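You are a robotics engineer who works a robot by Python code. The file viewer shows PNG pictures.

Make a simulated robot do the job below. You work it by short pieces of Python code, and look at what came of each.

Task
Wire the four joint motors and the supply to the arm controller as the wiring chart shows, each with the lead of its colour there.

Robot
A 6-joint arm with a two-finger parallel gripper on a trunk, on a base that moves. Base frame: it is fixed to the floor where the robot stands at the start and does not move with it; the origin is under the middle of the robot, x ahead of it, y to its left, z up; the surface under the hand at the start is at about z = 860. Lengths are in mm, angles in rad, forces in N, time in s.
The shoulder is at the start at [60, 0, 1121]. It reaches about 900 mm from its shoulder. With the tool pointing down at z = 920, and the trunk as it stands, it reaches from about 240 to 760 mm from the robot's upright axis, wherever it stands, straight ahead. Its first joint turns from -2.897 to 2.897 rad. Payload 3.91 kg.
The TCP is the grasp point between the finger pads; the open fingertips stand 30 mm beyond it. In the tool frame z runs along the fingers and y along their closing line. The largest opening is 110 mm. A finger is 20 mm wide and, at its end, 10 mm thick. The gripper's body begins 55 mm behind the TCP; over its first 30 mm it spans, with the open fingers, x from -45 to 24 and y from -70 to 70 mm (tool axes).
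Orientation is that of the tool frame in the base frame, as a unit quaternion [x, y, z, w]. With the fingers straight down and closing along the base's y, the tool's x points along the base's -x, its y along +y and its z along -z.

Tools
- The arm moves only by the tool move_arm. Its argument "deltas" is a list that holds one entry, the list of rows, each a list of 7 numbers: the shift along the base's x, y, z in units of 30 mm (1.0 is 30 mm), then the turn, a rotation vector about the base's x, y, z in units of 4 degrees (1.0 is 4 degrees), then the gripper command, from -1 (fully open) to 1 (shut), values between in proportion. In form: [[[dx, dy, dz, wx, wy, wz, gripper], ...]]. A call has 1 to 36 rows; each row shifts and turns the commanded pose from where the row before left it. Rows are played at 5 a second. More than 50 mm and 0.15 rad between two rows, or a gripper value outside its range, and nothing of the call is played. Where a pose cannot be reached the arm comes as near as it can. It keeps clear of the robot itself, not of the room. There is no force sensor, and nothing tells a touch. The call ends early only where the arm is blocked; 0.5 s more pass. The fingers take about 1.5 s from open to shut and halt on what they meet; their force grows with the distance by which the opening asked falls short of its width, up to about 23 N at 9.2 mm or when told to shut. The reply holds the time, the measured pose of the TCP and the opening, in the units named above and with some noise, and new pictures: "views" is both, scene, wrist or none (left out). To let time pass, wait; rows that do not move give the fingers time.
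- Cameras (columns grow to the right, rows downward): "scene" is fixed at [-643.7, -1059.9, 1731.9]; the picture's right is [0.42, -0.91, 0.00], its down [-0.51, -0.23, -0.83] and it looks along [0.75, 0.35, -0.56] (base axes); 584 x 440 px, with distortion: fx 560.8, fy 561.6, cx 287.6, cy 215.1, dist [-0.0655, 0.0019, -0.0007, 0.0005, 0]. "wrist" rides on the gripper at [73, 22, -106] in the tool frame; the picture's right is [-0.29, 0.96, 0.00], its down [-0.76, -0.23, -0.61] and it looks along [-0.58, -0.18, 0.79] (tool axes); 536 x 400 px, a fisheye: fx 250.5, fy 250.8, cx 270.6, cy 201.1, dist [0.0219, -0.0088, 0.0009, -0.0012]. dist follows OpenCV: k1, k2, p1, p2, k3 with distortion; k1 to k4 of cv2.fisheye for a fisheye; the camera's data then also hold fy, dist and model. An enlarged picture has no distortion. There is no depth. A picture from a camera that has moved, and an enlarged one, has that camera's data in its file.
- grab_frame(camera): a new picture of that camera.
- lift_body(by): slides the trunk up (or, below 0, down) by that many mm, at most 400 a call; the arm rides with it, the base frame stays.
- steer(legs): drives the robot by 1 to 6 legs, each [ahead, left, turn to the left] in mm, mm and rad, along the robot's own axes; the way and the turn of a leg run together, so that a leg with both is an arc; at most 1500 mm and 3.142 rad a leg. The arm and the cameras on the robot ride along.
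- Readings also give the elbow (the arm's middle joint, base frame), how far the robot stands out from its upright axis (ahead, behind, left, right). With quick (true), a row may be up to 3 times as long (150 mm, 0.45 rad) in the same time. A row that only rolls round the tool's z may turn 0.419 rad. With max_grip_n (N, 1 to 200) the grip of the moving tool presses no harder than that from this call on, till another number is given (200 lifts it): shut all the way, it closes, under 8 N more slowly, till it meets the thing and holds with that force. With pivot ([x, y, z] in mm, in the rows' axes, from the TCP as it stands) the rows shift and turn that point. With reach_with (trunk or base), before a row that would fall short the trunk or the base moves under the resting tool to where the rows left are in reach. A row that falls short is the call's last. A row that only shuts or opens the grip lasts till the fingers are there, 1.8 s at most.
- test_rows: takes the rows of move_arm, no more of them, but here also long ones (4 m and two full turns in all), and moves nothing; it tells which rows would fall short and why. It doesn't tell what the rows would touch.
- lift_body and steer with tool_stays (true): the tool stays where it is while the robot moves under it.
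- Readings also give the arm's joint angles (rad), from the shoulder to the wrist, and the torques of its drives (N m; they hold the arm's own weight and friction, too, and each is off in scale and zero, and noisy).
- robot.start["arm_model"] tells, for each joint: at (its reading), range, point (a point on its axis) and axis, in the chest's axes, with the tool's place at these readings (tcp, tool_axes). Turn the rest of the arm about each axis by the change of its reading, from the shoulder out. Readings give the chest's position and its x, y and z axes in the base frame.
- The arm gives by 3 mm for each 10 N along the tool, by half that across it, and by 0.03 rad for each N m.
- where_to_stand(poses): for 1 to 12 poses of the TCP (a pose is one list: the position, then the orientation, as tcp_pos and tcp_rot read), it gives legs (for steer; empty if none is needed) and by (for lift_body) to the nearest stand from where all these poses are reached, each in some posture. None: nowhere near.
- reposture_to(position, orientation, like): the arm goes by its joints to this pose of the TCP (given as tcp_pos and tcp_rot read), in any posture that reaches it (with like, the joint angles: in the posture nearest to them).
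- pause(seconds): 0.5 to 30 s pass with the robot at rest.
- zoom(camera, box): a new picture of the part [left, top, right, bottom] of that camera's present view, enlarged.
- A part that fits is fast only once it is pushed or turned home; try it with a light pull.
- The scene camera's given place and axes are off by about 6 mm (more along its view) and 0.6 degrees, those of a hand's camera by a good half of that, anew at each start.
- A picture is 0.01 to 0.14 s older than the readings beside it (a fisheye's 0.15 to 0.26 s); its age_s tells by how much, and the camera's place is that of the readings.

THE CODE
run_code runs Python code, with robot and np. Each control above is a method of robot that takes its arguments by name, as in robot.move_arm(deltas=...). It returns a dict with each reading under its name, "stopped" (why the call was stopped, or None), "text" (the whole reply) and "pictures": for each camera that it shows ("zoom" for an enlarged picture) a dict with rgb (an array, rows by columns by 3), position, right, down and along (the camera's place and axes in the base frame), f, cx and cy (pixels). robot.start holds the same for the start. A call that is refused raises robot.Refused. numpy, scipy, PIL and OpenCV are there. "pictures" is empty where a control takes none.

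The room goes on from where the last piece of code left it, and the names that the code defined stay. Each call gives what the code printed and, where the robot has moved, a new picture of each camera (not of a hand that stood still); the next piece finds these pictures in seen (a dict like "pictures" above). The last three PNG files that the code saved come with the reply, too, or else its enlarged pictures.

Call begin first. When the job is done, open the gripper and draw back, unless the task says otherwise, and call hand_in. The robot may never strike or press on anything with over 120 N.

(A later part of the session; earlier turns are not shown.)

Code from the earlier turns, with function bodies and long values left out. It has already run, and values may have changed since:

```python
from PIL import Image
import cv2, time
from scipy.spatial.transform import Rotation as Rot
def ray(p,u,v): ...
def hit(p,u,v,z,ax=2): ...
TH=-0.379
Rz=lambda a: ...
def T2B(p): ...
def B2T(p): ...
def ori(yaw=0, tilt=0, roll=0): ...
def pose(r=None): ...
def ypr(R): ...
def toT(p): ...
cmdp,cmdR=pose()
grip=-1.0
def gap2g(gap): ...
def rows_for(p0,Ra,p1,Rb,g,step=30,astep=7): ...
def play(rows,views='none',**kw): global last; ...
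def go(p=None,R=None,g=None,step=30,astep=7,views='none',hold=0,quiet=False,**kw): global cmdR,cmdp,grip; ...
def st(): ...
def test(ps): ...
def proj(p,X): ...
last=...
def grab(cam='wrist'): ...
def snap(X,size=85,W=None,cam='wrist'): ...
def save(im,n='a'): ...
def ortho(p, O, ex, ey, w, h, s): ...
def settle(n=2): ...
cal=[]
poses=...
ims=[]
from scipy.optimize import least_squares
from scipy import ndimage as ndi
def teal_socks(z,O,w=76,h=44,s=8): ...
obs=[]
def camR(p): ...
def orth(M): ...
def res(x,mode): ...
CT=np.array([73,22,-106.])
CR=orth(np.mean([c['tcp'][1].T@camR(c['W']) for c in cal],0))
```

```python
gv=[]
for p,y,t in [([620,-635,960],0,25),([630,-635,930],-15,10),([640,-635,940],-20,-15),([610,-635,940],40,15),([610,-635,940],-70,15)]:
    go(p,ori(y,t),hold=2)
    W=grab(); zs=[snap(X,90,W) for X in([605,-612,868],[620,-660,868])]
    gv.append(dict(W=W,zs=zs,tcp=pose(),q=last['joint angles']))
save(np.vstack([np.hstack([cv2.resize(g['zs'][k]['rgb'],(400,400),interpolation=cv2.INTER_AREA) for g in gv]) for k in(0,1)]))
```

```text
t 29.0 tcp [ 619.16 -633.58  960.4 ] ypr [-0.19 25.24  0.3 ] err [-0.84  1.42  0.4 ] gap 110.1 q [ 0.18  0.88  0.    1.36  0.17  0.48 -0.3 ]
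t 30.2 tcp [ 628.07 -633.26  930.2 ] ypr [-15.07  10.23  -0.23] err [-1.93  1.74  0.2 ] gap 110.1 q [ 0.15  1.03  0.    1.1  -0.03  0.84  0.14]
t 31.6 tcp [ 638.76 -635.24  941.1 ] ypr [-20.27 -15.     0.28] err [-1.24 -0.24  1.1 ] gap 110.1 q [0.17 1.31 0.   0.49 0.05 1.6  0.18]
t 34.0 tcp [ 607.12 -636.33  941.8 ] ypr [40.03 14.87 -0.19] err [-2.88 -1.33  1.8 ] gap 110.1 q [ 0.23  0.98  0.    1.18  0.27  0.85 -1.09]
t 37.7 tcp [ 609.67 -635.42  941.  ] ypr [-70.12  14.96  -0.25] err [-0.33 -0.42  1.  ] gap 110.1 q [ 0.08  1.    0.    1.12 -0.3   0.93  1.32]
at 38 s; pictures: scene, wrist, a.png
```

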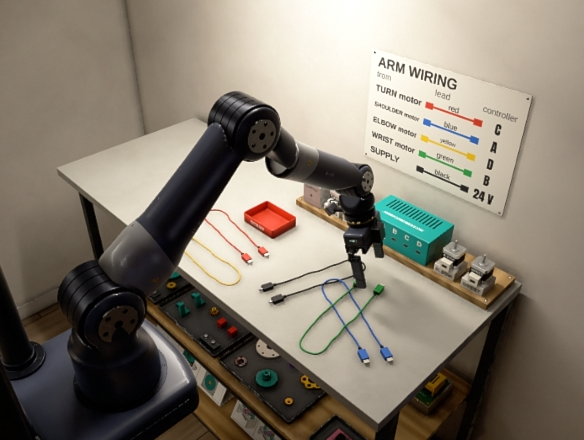

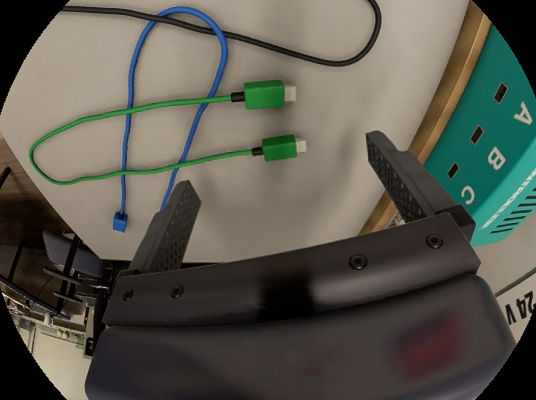

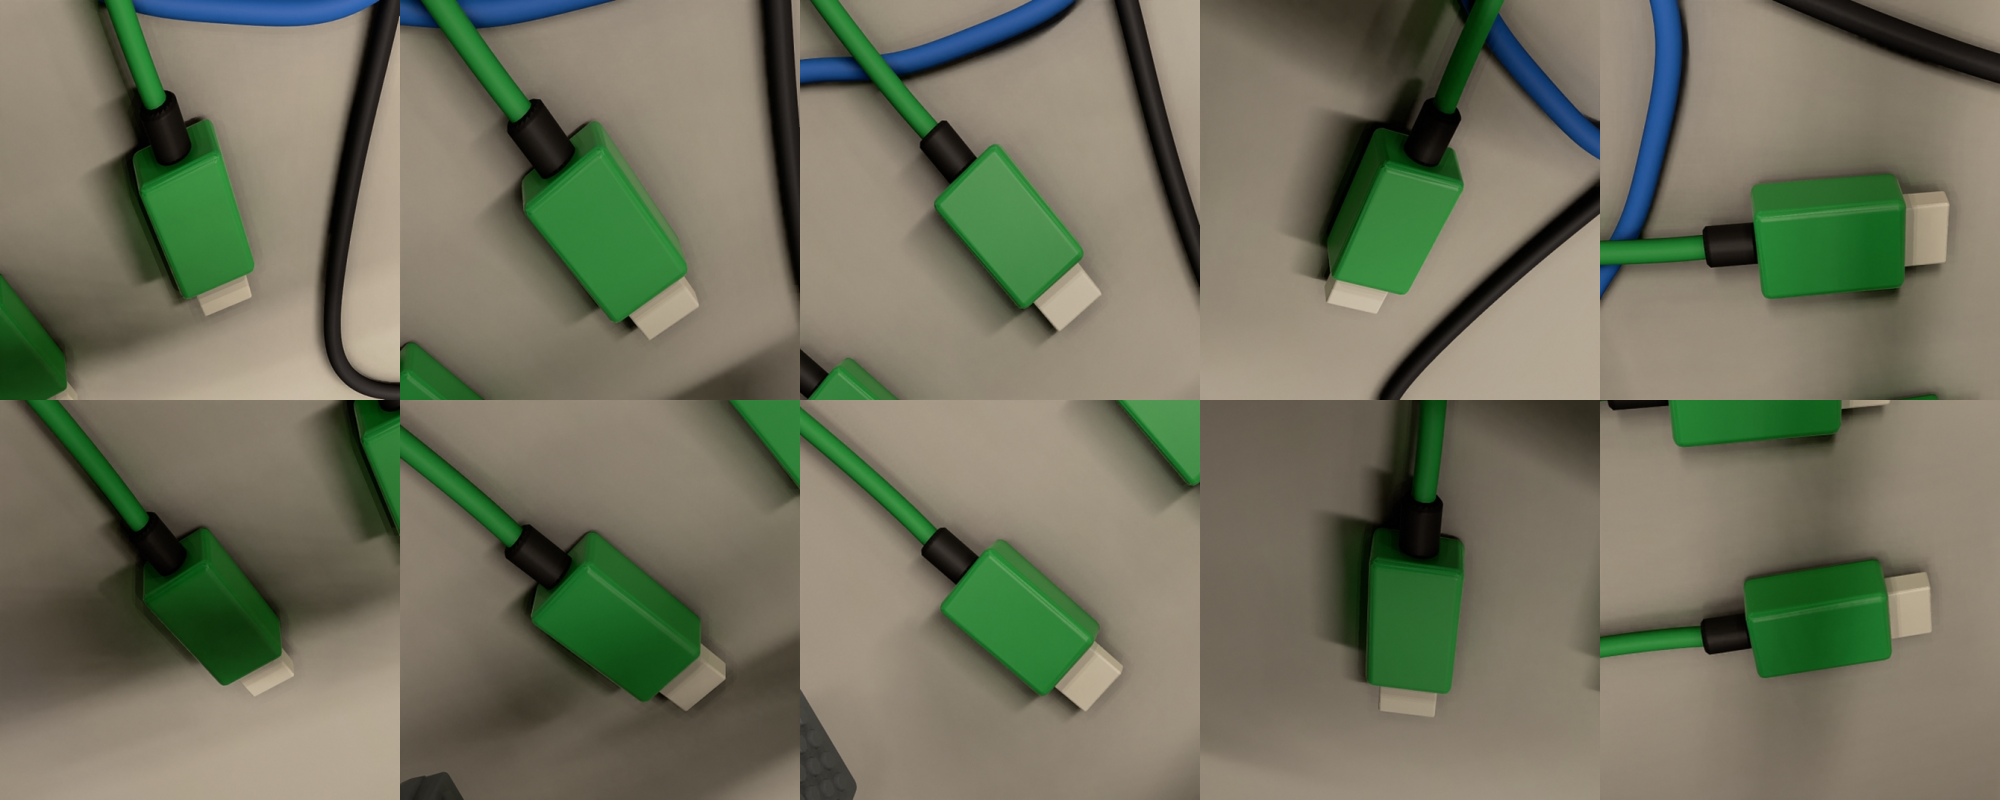

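```python
clicks={0:[((251,299),(207,316)),((298,306),(250,339)),((301,294),(260,331)),((178,314),(127,301)),((349,203),(347,262))],
        1:[((294,273),(255,296)),((325,280),(287,311)),((322,272),(287,311)),((234,317),(180,311)),((330,186),(331,231))]}
views=cal+gv
O=[]
for i,j,X in obs:
    W=cal[i]['W']; d=orth(camR(W)).T@(X-W['position']); O.append((i,j,d/np.linalg.norm(d),0.0006))
for k in(0,1):
    for i,cs in enumerate(clicks[k]):
        for m,(u,v) in enumerate(cs):
            o,w=ray(gv[i]['zs'][k],(u+.5)*536/400-.5,(v+.5)*536/400-.5)
            O.append((len(cal)+i,4+2*k+m,orth(camR(gv[i]['W'])).T@w,0.0012))
CTm=np.mean([c['tcp'][1].T@(c['W']['position']-c['tcp'][0]) for c in views],0); print(CTm)
CR=orth(np.mean([c['tcp'][1].T@camR(c['W']) for c in views],0))
print('rot cam vs tcp mrad',np.array([Rot.from_matrix((c['tcp'][1]@CR).T@orth(camR(c['W']))).as_rotvec()*1000 for c in views]).std(0))
def res2(x):
    out=[]; n=len(views); dv=x[24:].reshape(n,6)
    Rm=Rot.from_rotvec(x[3:6]/1000).as_matrix()
    cams=[]
    for i,c in enumerate(views):
        pp,RR=c['tcp']; Rt=Rot.from_rotvec(dv[i,3:]/1000).as_matrix()@RR; pt=pp+dv[i,:3]
        cams.append((pt+Rt@(CTm+x[:3]),Rt@CR@Rm))
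        out+=[dv[i,:3]/0.7,dv[i,3:]/1.5,(pt+Rt@CTm-c['W']['position'])/0.7,Rot.from_matrix((Rt@CR).T@orth(camR(c['W']))).as_rotvec()*1000/1.5]
    for i,j,d,sg in O:
        P=x[6:9]+j*x[9:12] if j<4 else x[12+3*(j-4):15+3*(j-4)]
        o,C=cams[i]; e=C.T@(P-o); e/=np.linalg.norm(e); out.append((e-d)/sg)
    out+=[x[:3]/3.5,x[3:6]/6]
    return np.concatenate(out)
x0=np.r_[np.zeros(6),748,-564,916,0,-36,0,625,-612,870,622,-622,870,640,-660,870,636,-670,870,np.zeros(6*len(views))]
s=least_squares(res2,x0); x=s.x
cov=np.linalg.inv(s.jac.T@s.jac); sd=np.sqrt(np.diag(cov))
print('cost',2*s.cost,len(s.fun)); print(x[:24].reshape(-1,3)); print(sd[:24].reshape(-1,3)); print(x[24:].reshape(-1,6))
print(np.linalg.norm(x[12:15]-x[15:18]),np.linalg.norm(x[18:21]-x[21:24]))
```

```text
[  73.18   23.27 -104.97]
rot cam vs tcp mrad [1.07 1.71 1.27]
cost 144.68184368609195 408
[[   1.09   -3.79    2.2 ]
 [  -5.39   -1.63   -3.16]
 [ 747.76 -565.42  913.92]
 [   0.23  -36.01    0.08]
 [ 625.68 -608.44  868.83]
 [ 626.86 -618.95  868.37]
 [ 639.49 -653.89  868.85]
 [ 641.69 -664.2   869.07]]
[[0.84 0.69 1.06]
 [2.53 2.64 4.01]
 [0.65 0.58 0.77]
 [0.14 0.17 0.13]
 [0.45 0.5  1.2 ]
 [0.44 0.47 1.2 ]
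 [0.5  0.49 1.2 ]
 [0.52 0.54 1.2 ]]
[[-0.27  0.08 -0.15 -0.09 -0.4  -1.73]
 [ 0.6   0.65 -0.41  0.16  0.89 -1.36]
 [-0.24 -0.2   1.11  0.74  0.22 -0.08]
 [ 0.31 -0.29 -0.56 -1.84 -0.05 -0.37]
 [ 0.42  0.57 -0.26  0.65  0.25  0.64]
 [-0.12  0.94 -0.12  0.03 -0.03  0.42]
 [ 0.6  -0.8  -0.17  1.27  0.56 -2.29]
 [ 0.53 -0.97  0.14 -1.   -1.42  0.31]
 [ 0.08  0.95 -0.42  0.92  1.45 -0.31]
 [ 0.26 -0.01  0.51 -1.26 -1.04  0.49]
 [-0.66  0.52 -0.68 -0.27  0.3   1.17]
 [-0.2   1.03  0.81  0.69  0.04  1.14]
 [-0.23 -0.19  0.67 -0.69 -0.66  0.72]
 [ 0.   -0.85  0.07  1.06 -1.03  0.89]
 [-0.33 -0.24  0.3  -0.47 -0.27 -0.14]
 [ 0.92 -0.03 -0.69 -0.28 -0.17 -0.06]
 [-0.83  1.2  -0.49  1.    0.05  0.67]]
10.59329612155971 10.54638791591951
at 38 s; pictures: none, as the robot has not moved
```

```python
CTc=CTm+x[:3]; RM=Rot.from_rotvec(x[3:6]/1000).as_matrix(); CRc=CR@RM
BAx=x.copy()
def toolpose(W,tcp):
    pp,RR=tcp; R2=orth(camR(W))@CR.T
    Rt=orth(RR*0.6+R2*0.4); pt=0.6*pp+0.4*(W['position']-Rt@CTm)
    return pt,Rt
def fixcam(p,W,tp):
    pt,Rt=tp; q=dict(p); D=(Rt@CRc)@orth(camR(W)).T
    C=orth(D@camR(p)); q['right'],q['down'],q['along']=C.T; q['position']=pt+Rt@CTc; q['tp']=tp
    return q
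dv=BAx[24:].reshape(-1,6)
for i,c in enumerate(views):
    tp=(c['tcp'][0]+dv[i,:3],Rot.from_rotvec(dv[i,3:]/1000).as_matrix()@c['tcp'][1])
    c['fz']=[fixcam(z,c['W'],tp) for z in c['zs']]
print(camR(gv[0]['zs'][0]).T@camR(gv[0]['W']))
def colscore(im,col):
    f=im.astype(float); r,g,b=f[...,0],f[...,1],f[...,2]; s=r+g+b+20
    return dict(green=(g-np.maximum(r,b))/s/0.10,blue=(b-r)/s/0.12,red=(r-g)/s/0.22,yellow=(np.minimum(r,g)-b)/s/0.19)[col]
def outline(z,col,seed):
    sc=cv2.GaussianBlur(colscore(z['rgb'],col),(0,0),0.7)
    m=sc>1; lab,n=ndi.label(m); u,v=np.round(seed).astype(int)
    k=lab==lab[v,u]; k=ndi.binary_fill_holes(k)
    cs,_=cv2.findContours(k.astype(np.uint8),cv2.RETR_EXTERNAL,cv2.CHAIN_APPROX_NONE)
    c=max(cs,key=len)[:,0].astype(float)
    g=cv2.GaussianBlur(k.astype(float),(0,0),2); gy,gx=np.gradient(g)
    nn=-np.c_[gx[c[:,1].astype(int),c[:,0].astype(int)],gy[c[:,1].astype(int),c[:,0].astype(int)]]; nn/=np.linalg.norm(nn,axis=1,keepdims=True)+1e-9
    c=c+0.5*nn
    o=c+4*nn; gray=z['rgb'].mean(2); br=ndi.map_coordinates(gray,[o[:,1],o[:,0]],order=1,mode='nearest')
    return c,br
ANG=np.linspace(0,2*np.pi,720,endpoint=False); DIR=np.c_[np.cos(ANG),np.sin(ANG)]
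SG=np.array([[a,b,c] for a in(-1,1) for b in(-1,1) for c in(-1,1)],float)
_sp=np.array([[a,b,c] for a in np.linspace(0,1,5) for b in np.linspace(0,1,5) for c in np.linspace(0,1,5) if max(a,b,c)==1]); _sp/=np.linalg.norm(_sp,axis=1,keepdims=True)
def sil(z,P,R,dims,r):
    pts=(SG[:,None,:]*((np.array(dims)/2-r)+r*_sp[None])).reshape(-1,3)
    uv=proj(z,P+pts@R.T); h=cv2.convexHull(uv.astype(np.float32),returnPoints=False)[:,0]
    return uv[h]
def sdist(poly,c):
    e=np.roll(poly,-1,0)-poly; L=np.linalg.norm(e,axis=1); k=L>1e-6
    n=np.c_[e[k,1],-e[k,0]]/L[k,None]; pk=poly[k]
    if ((pk.mean(0)-pk)*n).sum()>0: n=-n
    return (c@n.T-(pk*n).sum(1)).max(1)
P0=[np.array([605,-616,866.]),np.array([620,-663,866.])]
data=[]
for k in(0,1):
    for g in gv:
        z=g['fz'][k]; c,br=outline(z,'green',proj(z,P0[k])[0]); data.append((k,z,c[br>55][::3]))
def r3(x):
    out=[]
    for n,(k,z,c) in enumerate(data):
        P=np.r_[x[4+3*k:6+3*k],x[10]]; R=Rz(np.radians(x[6+3*k]))
        out.append(sdist(sil(z,P,R,x[:3],x[3]),c+x[11+2*n:13+2*n]))
    out.append(x[11:]/0.5)
    return np.concatenate(out)
s=least_squares(r3,np.r_[26,17,12,1.2,605,-616,6,620,-663,12,866,np.zeros(20)],loss='soft_l1',f_scale=0.7,diff_step=None,x_scale=1.0)
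print(s.x,np.median(np.abs(s.fun))); xs=s.x
ims=[]
for n,(k,z,c) in enumerate(data):
    im=z['rgb'].copy(); P=np.r_[xs[4+3*k:6+3*k],xs[10]]; R=Rz(np.radians(xs[6+3*k]))
    cv2.polylines(im,[np.round((sil(z,P,R,xs[:3],xs[3])-xs[11+2*n:13+2*n])*16).astype(np.int32)],True,(255,0,255),1,cv2.LINE_AA,4); ims.append(im[100:480,100:480])
save(np.vstack([np.hstack(ims[:5]),np.hstack(ims[5:])]))
for k in(0,1):
    P=np.r_[xs[4+3*k:6+3*k],xs[10]]; R=Rz(np.radians(xs[6+3*k]))
    print([(R.T@(BAx[12+6*k+3*m:15+6*k+3*m]-P)) for m in(0,1)])
```

```text
[[ 1. -0. -0.]
 [-0.  1.  0.]
 [-0.  0.  1.]]
[  26.11   15.98   12.41    1.53  605.33 -615.72    5.48  619.95 -663.56   11.9   866.63    0.88    0.04    0.39    0.02    1.38   -2.04   -0.61
   -0.42    0.22   -2.1     0.03    1.25   -0.58    1.11   -0.48   -0.23    1.      0.07    1.29   -0.38] 0.3015519541600611
[array([20.95,  5.31,  2.2 ]), array([21.12, -5.28,  1.75])]
[array([21.11,  5.44,  2.22]), array([21.14, -5.1 ,  2.44])]
at 38 s; pictures: a.png
```

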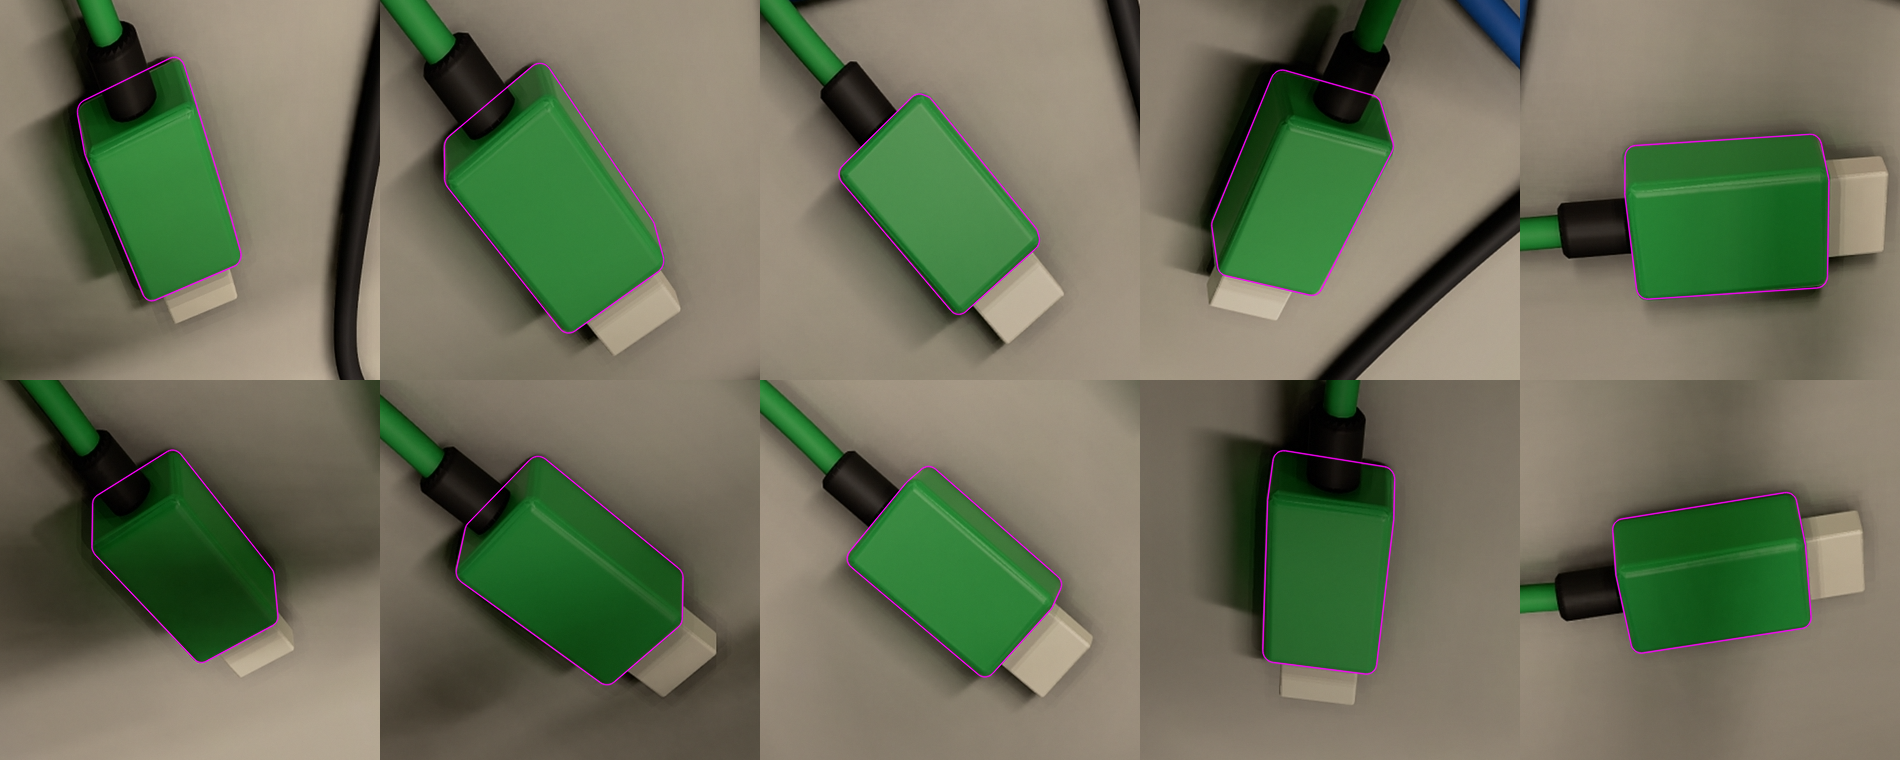

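```python
go([600,-620,1000],ori(0,20))
def steer(legs,**kw):
    global last,cmdp,cmdR
    last=robot.steer(legs=legs,**kw); cmdp,cmdR=pose()
    print(last['stopped'],'base',B2T([*last['robot x, y, heading'][:2],0]),np.degrees(last['robot x, y, heading'][2]-TH))
steer([[22,-10,0]])
def look(Xs,size=85):
    W=grab(); tp=toolpose(W,pose()); Wf=fixcam(W,W,tp); out=[]
    for X in Xs:
        u,v=proj(Wf,X)[0]; h,w=W['rgb'].shape[:2]
        u=np.clip(u,size/2,w-size/2); v=np.clip(v,size/2,h-size/2)
        b=[int(round(u-size/2)),int(round(v-size/2)),int(round(u+size/2)),int(round(v+size/2))]
        out.append(fixcam(toT(robot.zoom(camera='wrist',box=b)['pictures']['zoom']),W,tp))
    return Wf,out
guess=dict(SUP=[748,-325,914],TURN=[748,-400,914],SHO=[748,-455,914],V24=[748,-529,914],ELB=[748,-755,914],WRI=[748,-815,914])
sv={k:[] for k in guess}
for p,y,t,ks in [([670,-785,965],0,25,['ELB','WRI']),([670,-785,965],-25,25,['ELB','WRI']),([650,-790,1000],15,15,['ELB','WRI']),
                 ([670,-530,965],0,25,['V24']),([670,-500,965],-25,25,['V24','SHO']),([670,-425,965],0,25,['SHO','TURN']),([660,-430,1000],20,10,['SHO','TURN']),([670,-360,965],-20,25,['TURN','SUP']),([670,-330,965],0,25,['SUP']),([660,-340,1000],20,10,['SUP'])]:
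    go(p,ori(y,t),hold=2)
    Wf,zs=look([guess[k] for k in ks],100)
    for k,z in zip(ks,zs): sv[k].append(z)
rowsI=[]
for k in guess:
    ims=[ortho(z,guess[k],[0,-1,0],[0,0,-1],60,40,5)[0] for z in sv[k]]
    ims+= [np.zeros_like(ims[0])]*(3-len(ims)); rowsI.append(np.hstack(ims))
save(np.vstack(rowsI))
```

```text
t 40.4 tcp [ 599.46 -619.79 1000.6 ] ypr [ 0.18 19.94 -0.08] err [-0.54  0.21  0.6 ] gap 110.1 q [ 0.16  0.78  0.    1.35  0.08  0.66 -0.2 ]
None base [  -4.11 -556.73    0.  ] 0.6875493541569885
t 43.0 tcp [ 670.53 -786.09  964.2 ] ypr [ 0.12 25.03  0.07] err [ 0.53 -1.09 -0.8 ] gap 110.1 q [ 0.42  1.02  0.    1.04  0.27  0.69 -0.59]
t 44.2 tcp [ 669.3  -787.34  964.7 ] ypr [-25.    25.15   0.04] err [-0.7  -2.34 -0.3 ] gap 110.1 q [ 0.35  1.    0.    1.07 -0.07  0.63  0.14]
t 45.9 tcp [ 650.75 -792.36  999.9 ] ypr [14.94 15.17  0.32] err [ 0.75 -2.36 -0.1 ] gap 110.1 q [ 0.44  1.01  0.    0.91  0.2   1.03 -0.78]
t 48.5 tcp [ 669.88 -528.24  966.4 ] ypr [-0.02 24.94 -0.04] err [-0.12  1.76  1.4 ] gap 110.1 q [-0.04  0.91  0.    1.26 -0.04  0.53  0.09]
t 49.8 tcp [ 671.3  -500.44  965.5 ] ypr [-25.12  24.93  -0.03] err [ 1.3  -0.44  0.5 ] gap 110.1 q [-0.16  0.95  0.    1.19 -0.39  0.68  0.87]
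t 51.3 tcp [ 670.28 -423.56  966.  ] ypr [ 0.18 25.08 -0.17] err [0.28 1.44 1.  ] gap 110.1 q [-0.24  0.94  0.    1.2  -0.19  0.58  0.38]
t 52.7 tcp [ 661.5  -430.71  999.1 ] ypr [20.22 10.21  0.02] err [ 1.5  -0.71 -0.9 ] gap 110.1 q [-0.19  0.96  0.    0.98  0.04  1.02 -0.17]
t 55.4 tcp [ 669.85 -361.41  965.4 ] ypr [-19.74  25.1    0.24] err [-0.15 -1.41  0.4 ] gap 110.1 q [-0.39  1.02  0.    1.03 -0.41  0.79  0.99]
t 56.5 tcp [ 669.23 -330.65  965.8 ] ypr [ 0.2  24.83 -0.22] err [-0.77 -0.65  0.8 ] gap 110.1 q [-0.39  1.01  0.    1.05 -0.27  0.69  0.57]
t 57.8 tcp [ 660.25 -339.72  998.1 ] ypr [19.99 10.1   0.04] err [ 0.25  0.28 -1.9 ] gap 110.1 q [-0.34  1.03  0.    0.85  0.    1.08 -0.01]
at 58 s; pictures: scene, wrist, a.png
```

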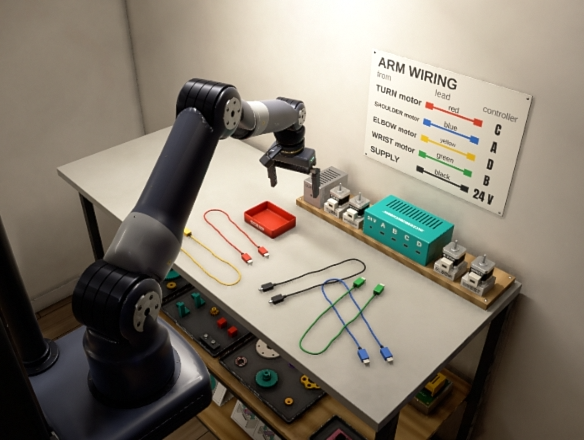

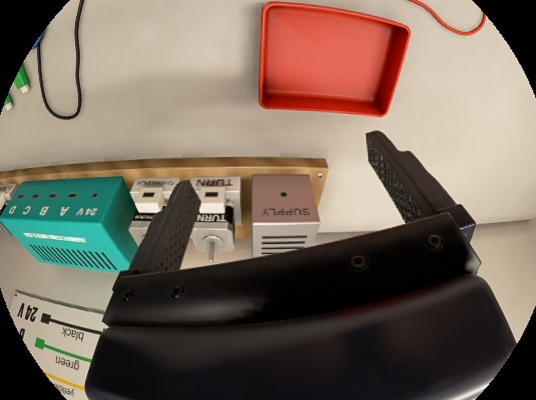

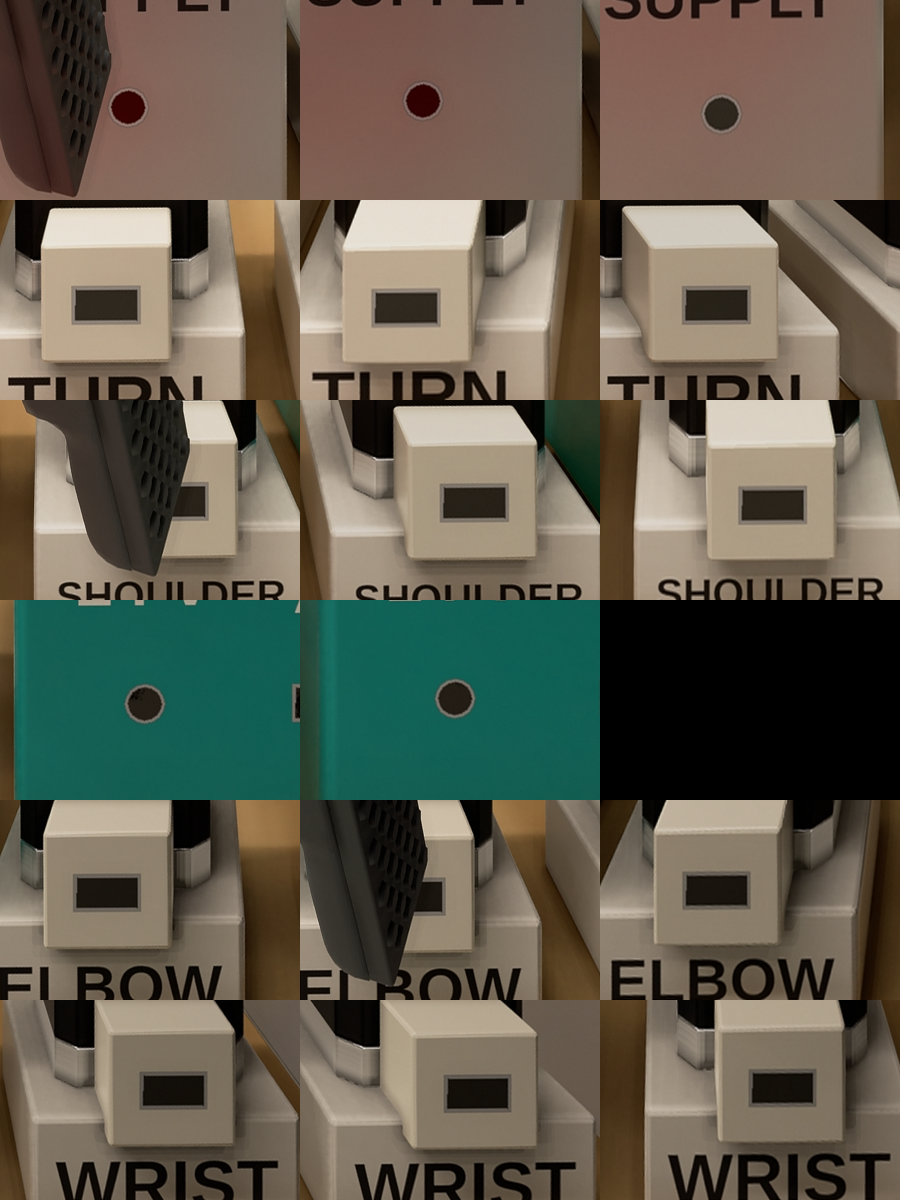

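```python
def find_sock(z,G,rnd=False,w=44,h=24,s=10):
    im,X=ortho(z,G,[0,-1,0],[0,0,-1],w,h,s); f=cv2.GaussianBlur(im.astype(float),(0,0),0.6)
    g=f[...,1]
    best=None
    for th in np.arange(30,110,4):
        lab,n=ndi.label(ndi.binary_opening(g<th,iterations=2))
        for i in range(1,n+1):
            k=ndi.binary_fill_holes(lab==i); ys,xs=np.nonzero(k)
            ww=(xs.max()-xs.min()+1)/s; hh=(ys.max()-ys.min()+1)/s; a=k.sum()/s/s
            ok=(5.5<ww<7.5 and 5.5<hh<7.5 and a>0.7*ww*hh) if rnd else (11.2<ww<13.4 and 5.3<hh<7.3 and a>0.85*ww*hh)
            if ok:
                ring=ndi.binary_dilation(k,iterations=5)&~ndi.binary_dilation(k,iterations=2)
                mid=(np.median(g[ring])+np.median(g[k]))/2
                if best is None or abs(mid-th)<best[0]: best=(abs(mid-th),X[k].mean(0),np.sqrt(12*xs.var())/s,np.sqrt(12*ys.var())/s)
    return None if best is None else best[1:]
def tri(rays):
    A=np.zeros((3,3));b=np.zeros(3)
    for o,w in rays: M=np.eye(3)-np.outer(w,w); A+=M; b+=M@o
    return np.linalg.solve(A,b)
SOCK={}
for k in guess:
    rs=[]
    for z in sv[k]:
        f=find_sock(z,guess[k],k in('SUP','V24')); print(k,f)
        if f: d=f[0]-z['position']; rs.append((z['position'],d/np.linalg.norm(d)))
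    if len(rs)>1: SOCK[k]=tri(rs); print('   ->',SOCK[k])
for c in cal[:4]:
    print([find_sock(c['fz'][j//2],BAx[6:9]+j*BAx[9:12],w=24) for j in (1,2)])
go([600,-600,980],ori(0,20),g=gap2g(16),hold=6)
Wf,zs=look([cmdp+cmdR@[0,0,18]],110); save(zs[0],'a')
Sc=grab('scene'); z=snap(cmdp+cmdR@[0,0,0],70,Sc,'scene'); save(z,'b')
```

```text
SUP (array([ 748.  , -320.65,  912.52]), np.float64(5.772091078815833), np.float64(5.627789904667077))
SUP (array([ 748.  , -319.62,  913.81]), np.float64(5.760393256071526), np.float64(5.640959628461126))
SUP (array([ 748.  , -319.31,  911.2 ]), np.float64(5.8104391392128285), np.float64(5.652712363728371))
   -> [ 742.95 -319.94  916.27]
TURN (array([ 748.  , -391.27,  912.96]), np.float64(12.425736633596284), np.float64(6.078920941806777))
TURN (array([ 748.  , -391.23,  912.39]), np.float64(12.380040129130201), np.float64(6.041740752686268))
TURN (array([ 748.  , -393.32,  912.96]), np.float64(12.310303225624613), np.float64(6.041269884496636))
   -> [ 745.31 -391.79  914.75]
SHO None
SHO (array([ 748.  , -459.93,  913.41]), np.float64(12.3721611517446), np.float64(6.042078112268975))
SHO (array([ 748.  , -459.55,  912.93]), np.float64(12.319986599625071), np.float64(5.964098557903744))
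   -> [ 746.51 -459.45  914.34]
V24 (array([ 748.  , -527.97,  913.22]), np.float64(5.777680605221397), np.float64(5.643930063758337))
V24 (array([ 748.  , -530.03,  914.29]), np.float64(5.7309673128941645), np.float64(5.6312137379802225))
   -> [ 743.38 -527.53  916.7 ]
ELB (array([ 748.  , -746.43,  915.41]), np.float64(12.183285280164931), np.float64(5.953563426901904))
ELB None
ELB (array([ 748.  , -748.33,  915.88]), np.float64(12.12679957533465), np.float64(5.942085648032672))
   -> [ 753.73 -746.35  911.61]
WRI (array([ 748.  , -819.75,  915.86]), np.float64(12.132812531533386), np.float64(5.931120977686949))
WRI (array([ 748.  , -820.57,  915.26]), np.float64(12.098226081844501), np.float64(5.9383985161908885))
WRI (array([ 748.  , -821.55,  916.37]), np.float64(12.090954919564254), np.float64(5.902936076471237))
   -> [ 750.32 -821.34  914.24]
[(array([ 747.99, -601.49,  913.98]), np.float64(12.277376567402992), np.float64(5.989331291553065)), (array([ 748.23, -637.52,  914.07]), np.float64(12.235502175615505), np.float64(5.992464206902712))]
[(array([ 747.99, -601.48,  913.98]), np.float64(12.284196391788216), np.float64(5.988451597179477)), (array([ 748.23, -637.5 ,  914.07]), np.float64(12.282862950377615), np.float64(5.988469379824741))]
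[(array([ 747.99, -601.49,  913.96]), np.float64(12.275317387510054), np.float64(5.990784102618639)), (array([ 748.23, -637.49,  914.08]), np.float64(12.263428197952162), np.float64(5.996162268745947))]
[(array([ 747.99, -601.48,  913.97]), np.float64(12.300494694748405), np.float64(6.010818519362668)), (array([ 748.23, -637.44,  914.11]), np.float64(12.244935746686396), np.float64(6.019245894728945))]
t 61.5 tcp [ 599.42 -598.06  979.3 ] ypr [ 0.23 19.87  0.26] err [-0.58  1.94 -0.7 ] gap 16.1 q [ 0.1   0.77  0.    1.47  0.07  0.56 -0.15]
at 62 s; pictures: scene, wrist, a.png, b.png
```

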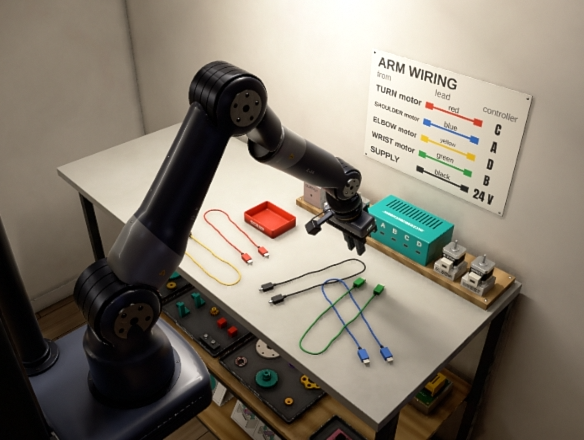

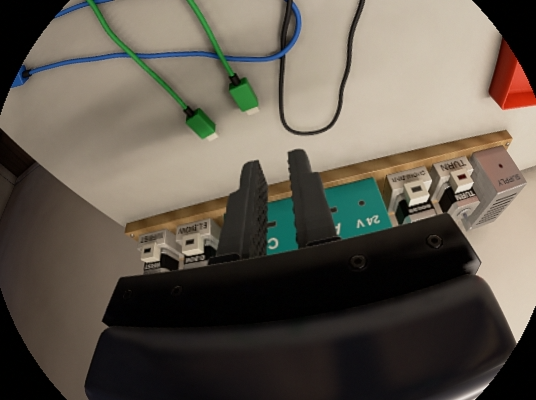

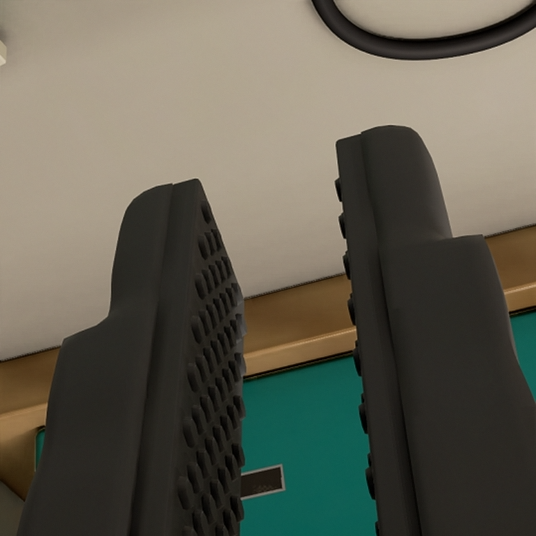

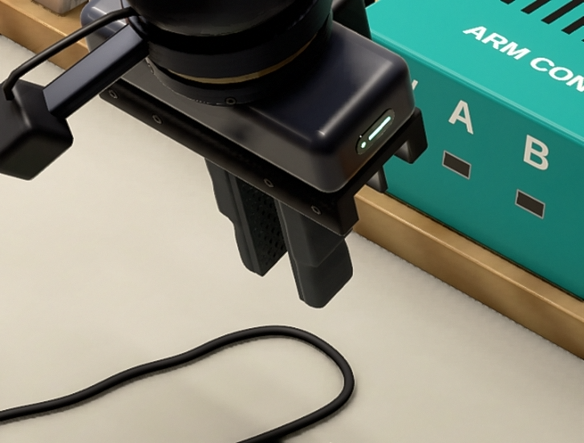

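```python
z=zs[0]; pt,Rt=z['tp']
for uv in [(337,141),(198,179),(243,295),(420,133),(483,236),(135,200),(62,339)]:
    o,w=ray(z,*uv); o=Rt.T@(o-pt); w=Rt.T@w
    print(uv,'x=10:',o+w*(10-o[0])/w[0],' z=30:',o+w*(30-o[2])/w[2])
SOCK={k:np.array(v,float) for k,v in dict(SUP=(745.5,-320,914),TURN=(746,-392,914),SHO=(746.6,-459.6,914),V24=(747.3,-529.4,914),A=(747.8,-565.4,914),B=(748,-601.5,914),C=(748.3,-637.5,914),D=(748.6,-673.5,914),ELB=(749.4,-747.5,914),WRI=(750.1,-821,914)).items()}
SYAW=0.5; DIMS=np.array([26.1,16.0,12.3]); RAD=1.5; ZP=866.6; TILT=20
def overlay(z,P,R,dims=None,nose=True):
    im=z['rgb'].copy()
    cv2.polylines(im,[np.round(sil(z,P,R,DIMS if dims is None else dims,RAD)*16).astype(np.int32)],True,(255,0,255),1,cv2.LINE_AA,4)
    if nose:
        q=proj(z,P+np.array([[13,5.4,2.4],[21.05,5.4,2.4],[21.05,-5.4,2.4],[13,-5.4,2.4]])@R.T)
        cv2.polylines(im,[np.round(q*16).astype(np.int32)],False,(0,255,255),1,cv2.LINE_AA,4)
    return im
def seedpt(z,col,P):
    sc=cv2.GaussianBlur(colscore(z['rgb'],col),(0,0),0.7)>1
    d=ndi.distance_transform_edt(sc); u,v=proj(z,P)[0]
    yy,xx=np.mgrid[:d.shape[0],:d.shape[1]]
    k=np.argmax(d-0.12*np.hypot(xx-u,yy-v)); return np.array([k%d.shape[1],k//d.shape[1]])
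def fit_table(z,col,P,yaw,free=False):
    sd=seedpt(z,col,P); c,br=outline(z,col,sd); c=c[br>55][::2]; P=hit(z,*sd,ZP+2)
    def f(x):
        R=Rz(np.radians(x[2])); zz=ZP
        if free: R=R@Rot.from_euler('xy',x[4:6],degrees=True).as_matrix(); zz=x[3]
        return sdist(sil(z,np.r_[x[:2],zz],R,DIMS,RAD),c)
    x0=np.r_[P[:2],yaw,ZP,0,0]
    s=least_squares(f,x0[:6 if free else 3],loss='cauchy',f_scale=4); s=least_squares(f,s.x,loss='cauchy',f_scale=0.8)
    print('fit',s.x,'med',np.median(np.abs(s.fun)).round(2),len(c))
    return np.r_[s.x[:2],ZP],s.x[2]
def grasp_pose(P,yaw,up=0,back=1.0,tilt=TILT,ztip=865.3):
    R=ori(yaw,tilt); tip=np.r_[P[:2],ztip+up]-back*Rz(np.radians(yaw))[:,0]
    return tip-30*R[:,2],R
P,yaw=np.array([605.3,-615.7,ZP]),5.5
go(*grasp_pose(P,yaw,25),g=gap2g(40),hold=2)
Wf,zs=look([P]); P,yaw=fit_table(zs[0],'green',P,yaw); fit_table(zs[0],'green',P,yaw,True); save(overlay(zs[0],P,Rz(np.radians(yaw))))
```

```text
(337, 141) x=10: [10.    9.9  26.14]  z=30: [ 8.08  9.61 30.  ]
(198, 179) x=10: [10.   -7.84 26.  ]  z=30: [ 8.   -8.69 30.  ]
(243, 295) x=10: [10.   -1.65 -2.29]  z=30: [-10.65  -8.44  30.  ]
(420, 133) x=10: [10.   19.74 22.55]  z=30: [ 6.18 19.75 30.  ]
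(483, 236) x=10: [10.   23.39 -2.41]  z=30: [-10.76  24.65  30.  ]
(135, 200) x=10: [ 10.   -16.05  24.94]  z=30: [  7.45 -17.46  30.  ]
(62, 339) x=10: [ 10.   -21.89  -2.09]  z=30: [-10.48 -35.08  30.  ]
t 62.9 tcp [ 594.58 -615.92  919.8 ] ypr [ 5.36 19.79 -0.07] err [0.49 0.86 1.31] gap 40.1 q [ 0.15  0.88  0.    1.49  0.18  0.44 -0.39]
fit [ 605.61 -616.73    5.69] med 0.49 199
fit [ 607.04 -617.18    5.15  865.61   -6.38    1.27] med 0.59 199
at 63 s; pictures: scene, wrist, a.png
```

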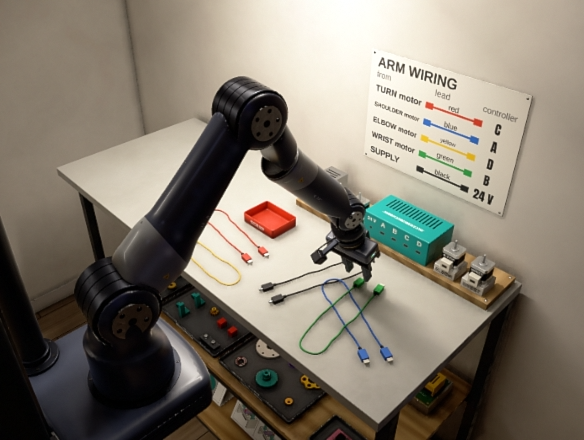

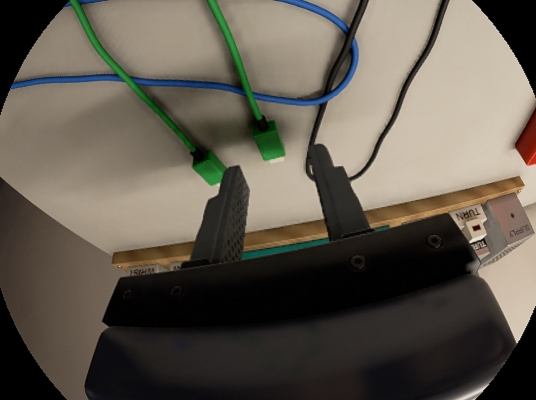

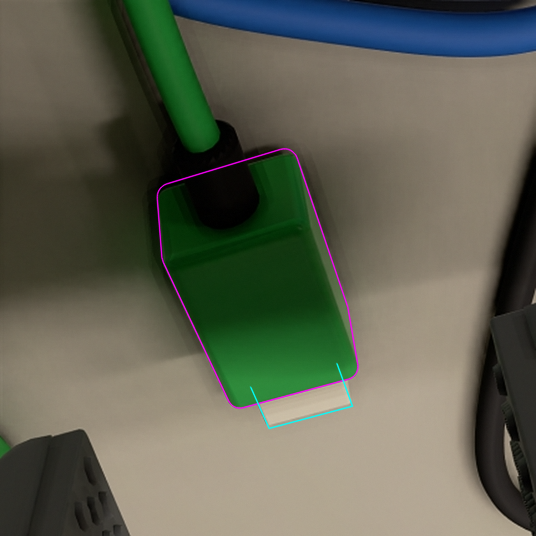

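```python
def goc(p,R,g=None,tol=0.9,**kw):
    # go, then take out most of the error that the readings show
    go(p,R,g=g,hold=1,quiet=True,**kw)
    W=grab(); e=toolpose(W,pose())[0]-p
    if np.linalg.norm(e)>tol: go(cmdp-0.8*e,R,hold=1,quiet=True)
    W=grab(); print('e0',e,'e1',toolpose(W,pose())[0]-p)
p,R=grasp_pose(P,yaw,8); goc(p,R,g=gap2g(32))
go(cmdp-[0,0,8],step=5,hold=1)
Wf,zs=look([P]); Pb,yb=fit_table(zs[0],'green',P,yaw); i1=overlay(zs[0],Pb,Rz(np.radians(yb)))
pt,Rt=zs[0]['tp']; print('plug in tool',Rt.T@(Pb-pt),'tip',pt+30*Rt[:,2])
go(g=1.0,hold=3)
Wf,zs=look([P]); i2=overlay(zs[0],Pb,Rz(np.radians(yb))); save(np.hstack([i1,i2]))
Sc=grab('scene'); z=snap(P,70,Sc,'scene'); save(z,'b')
```

```text
e0 [1.24 1.75 0.87] e1 [-0.46 -0.69 -0.7 ]
t 65.5 tcp [ 593.37 -618.02  893.5 ] ypr [ 5.83 19.9  -0.02] err [-0.05  1.24  0.7 ] gap 32.4 q [ 0.15  0.94  0.    1.49  0.22  0.39 -0.44]
fit [ 606.14 -614.94    5.92] med 0.51 220
plug in tool [-3.09  1.66 29.81] tip [ 603.48 -616.88  865.37]
t 66.9 tcp [ 593.55 -618.48  893.4 ] ypr [ 5.84 19.77 -0.03] err [0.14 0.77 0.6 ] gap 15.2 q [ 0.15  0.94  0.    1.48  0.22  0.39 -0.43]
at 67 s; pictures: scene, wrist, a.png, b.png
```

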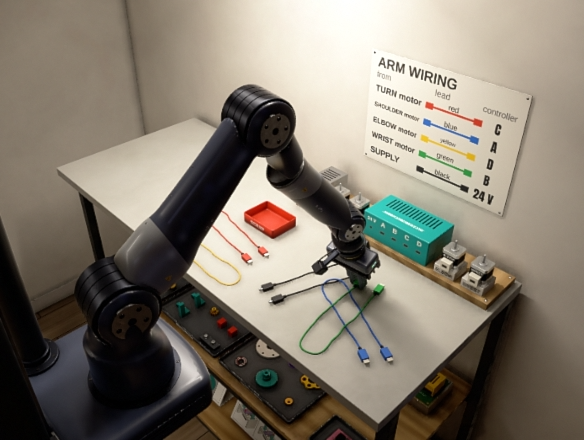

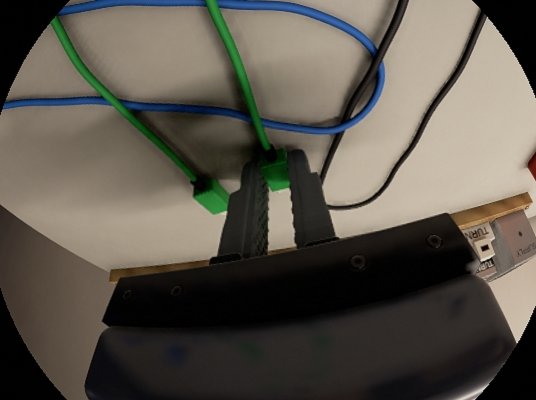

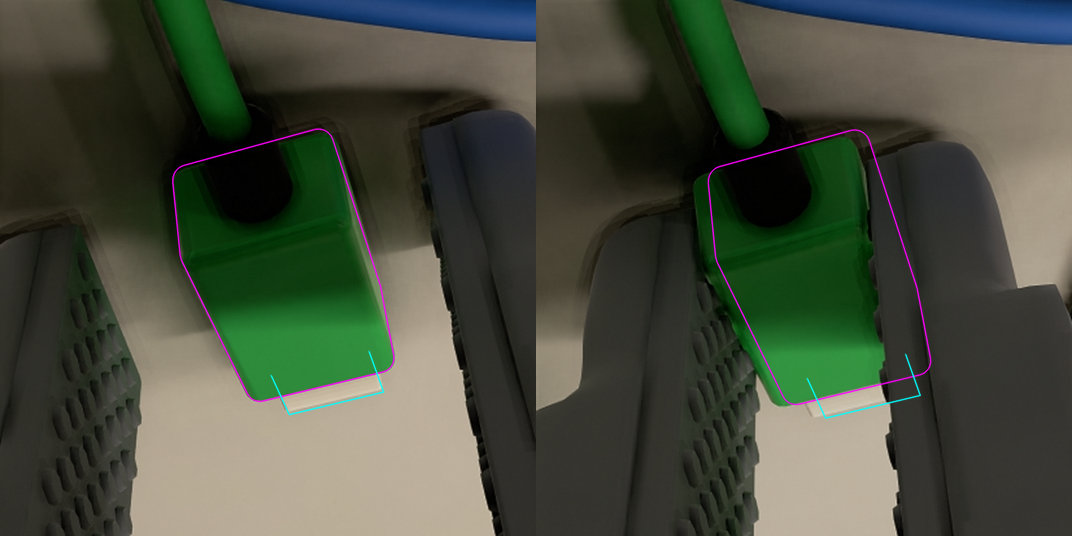

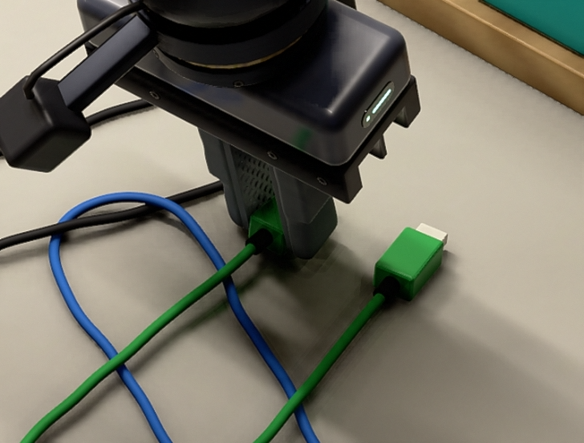

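```python
pt,Rt=zs[0]['tp']
PT=Rt.T@(Pb-pt); PT[1]=0.2; PR=ori(0,TILT).T.copy()   # plug in tool frame
print(PT)
NOSE=np.array([21.05,0,0])
def tool_for(tipP,yaw=SYAW,pitch=0):
    Rp=Rz(np.radians(yaw))@Rot.from_rotvec([0,np.radians(pitch),0]).as_matrix(); R=Rp@PR.T
    return np.array(tipP,float)-Rp@NOSE-R@PT,R
def plug_now(z):
    pt,Rt=z['tp']; return pt+Rt@PT,Rt@PR
go(cmdp+[0,0,50],step=15)
go(*tool_for(SOCK['B']-[25,0,0]),step=20,hold=2)
def lookplug(size=85,ahead=8):
    Pn=cmdp+cmdR@(PT+PR@[ahead,0,0]); Wf,zs=look([Pn],size); return Wf,zs[0]
Wf,z=lookplug()
save(cv2.resize(np.hstack([z['rgb'],overlay(z,*plug_now(z))]),None,fx=1.6,fy=1.6,interpolation=cv2.INTER_CUBIC))
Sc=grab('scene'); zz=snap(SOCK['B']-[25,0,0],70,Sc,'scene'); save(zz,'b')
```

```text
[-2.32  0.2  29.34]
t 68.2 tcp [ 594.39 -617.61  942.9 ] ypr [ 5.84 19.77 -0.03] err [0.98 1.64 0.1 ] gap 15.2 q [ 0.15  0.84  0.    1.49  0.18  0.49 -0.39]
t 69.8 tcp [ 689.29 -601.02  941.9 ] ypr [ 0.51 20.52 -0.03] err [-0.45  0.97  1.13] gap 15.2 q [ 0.09  1.02  0.    1.1   0.05  0.66 -0.12]
at 70 s; pictures: scene, wrist, a.png, b.png
```

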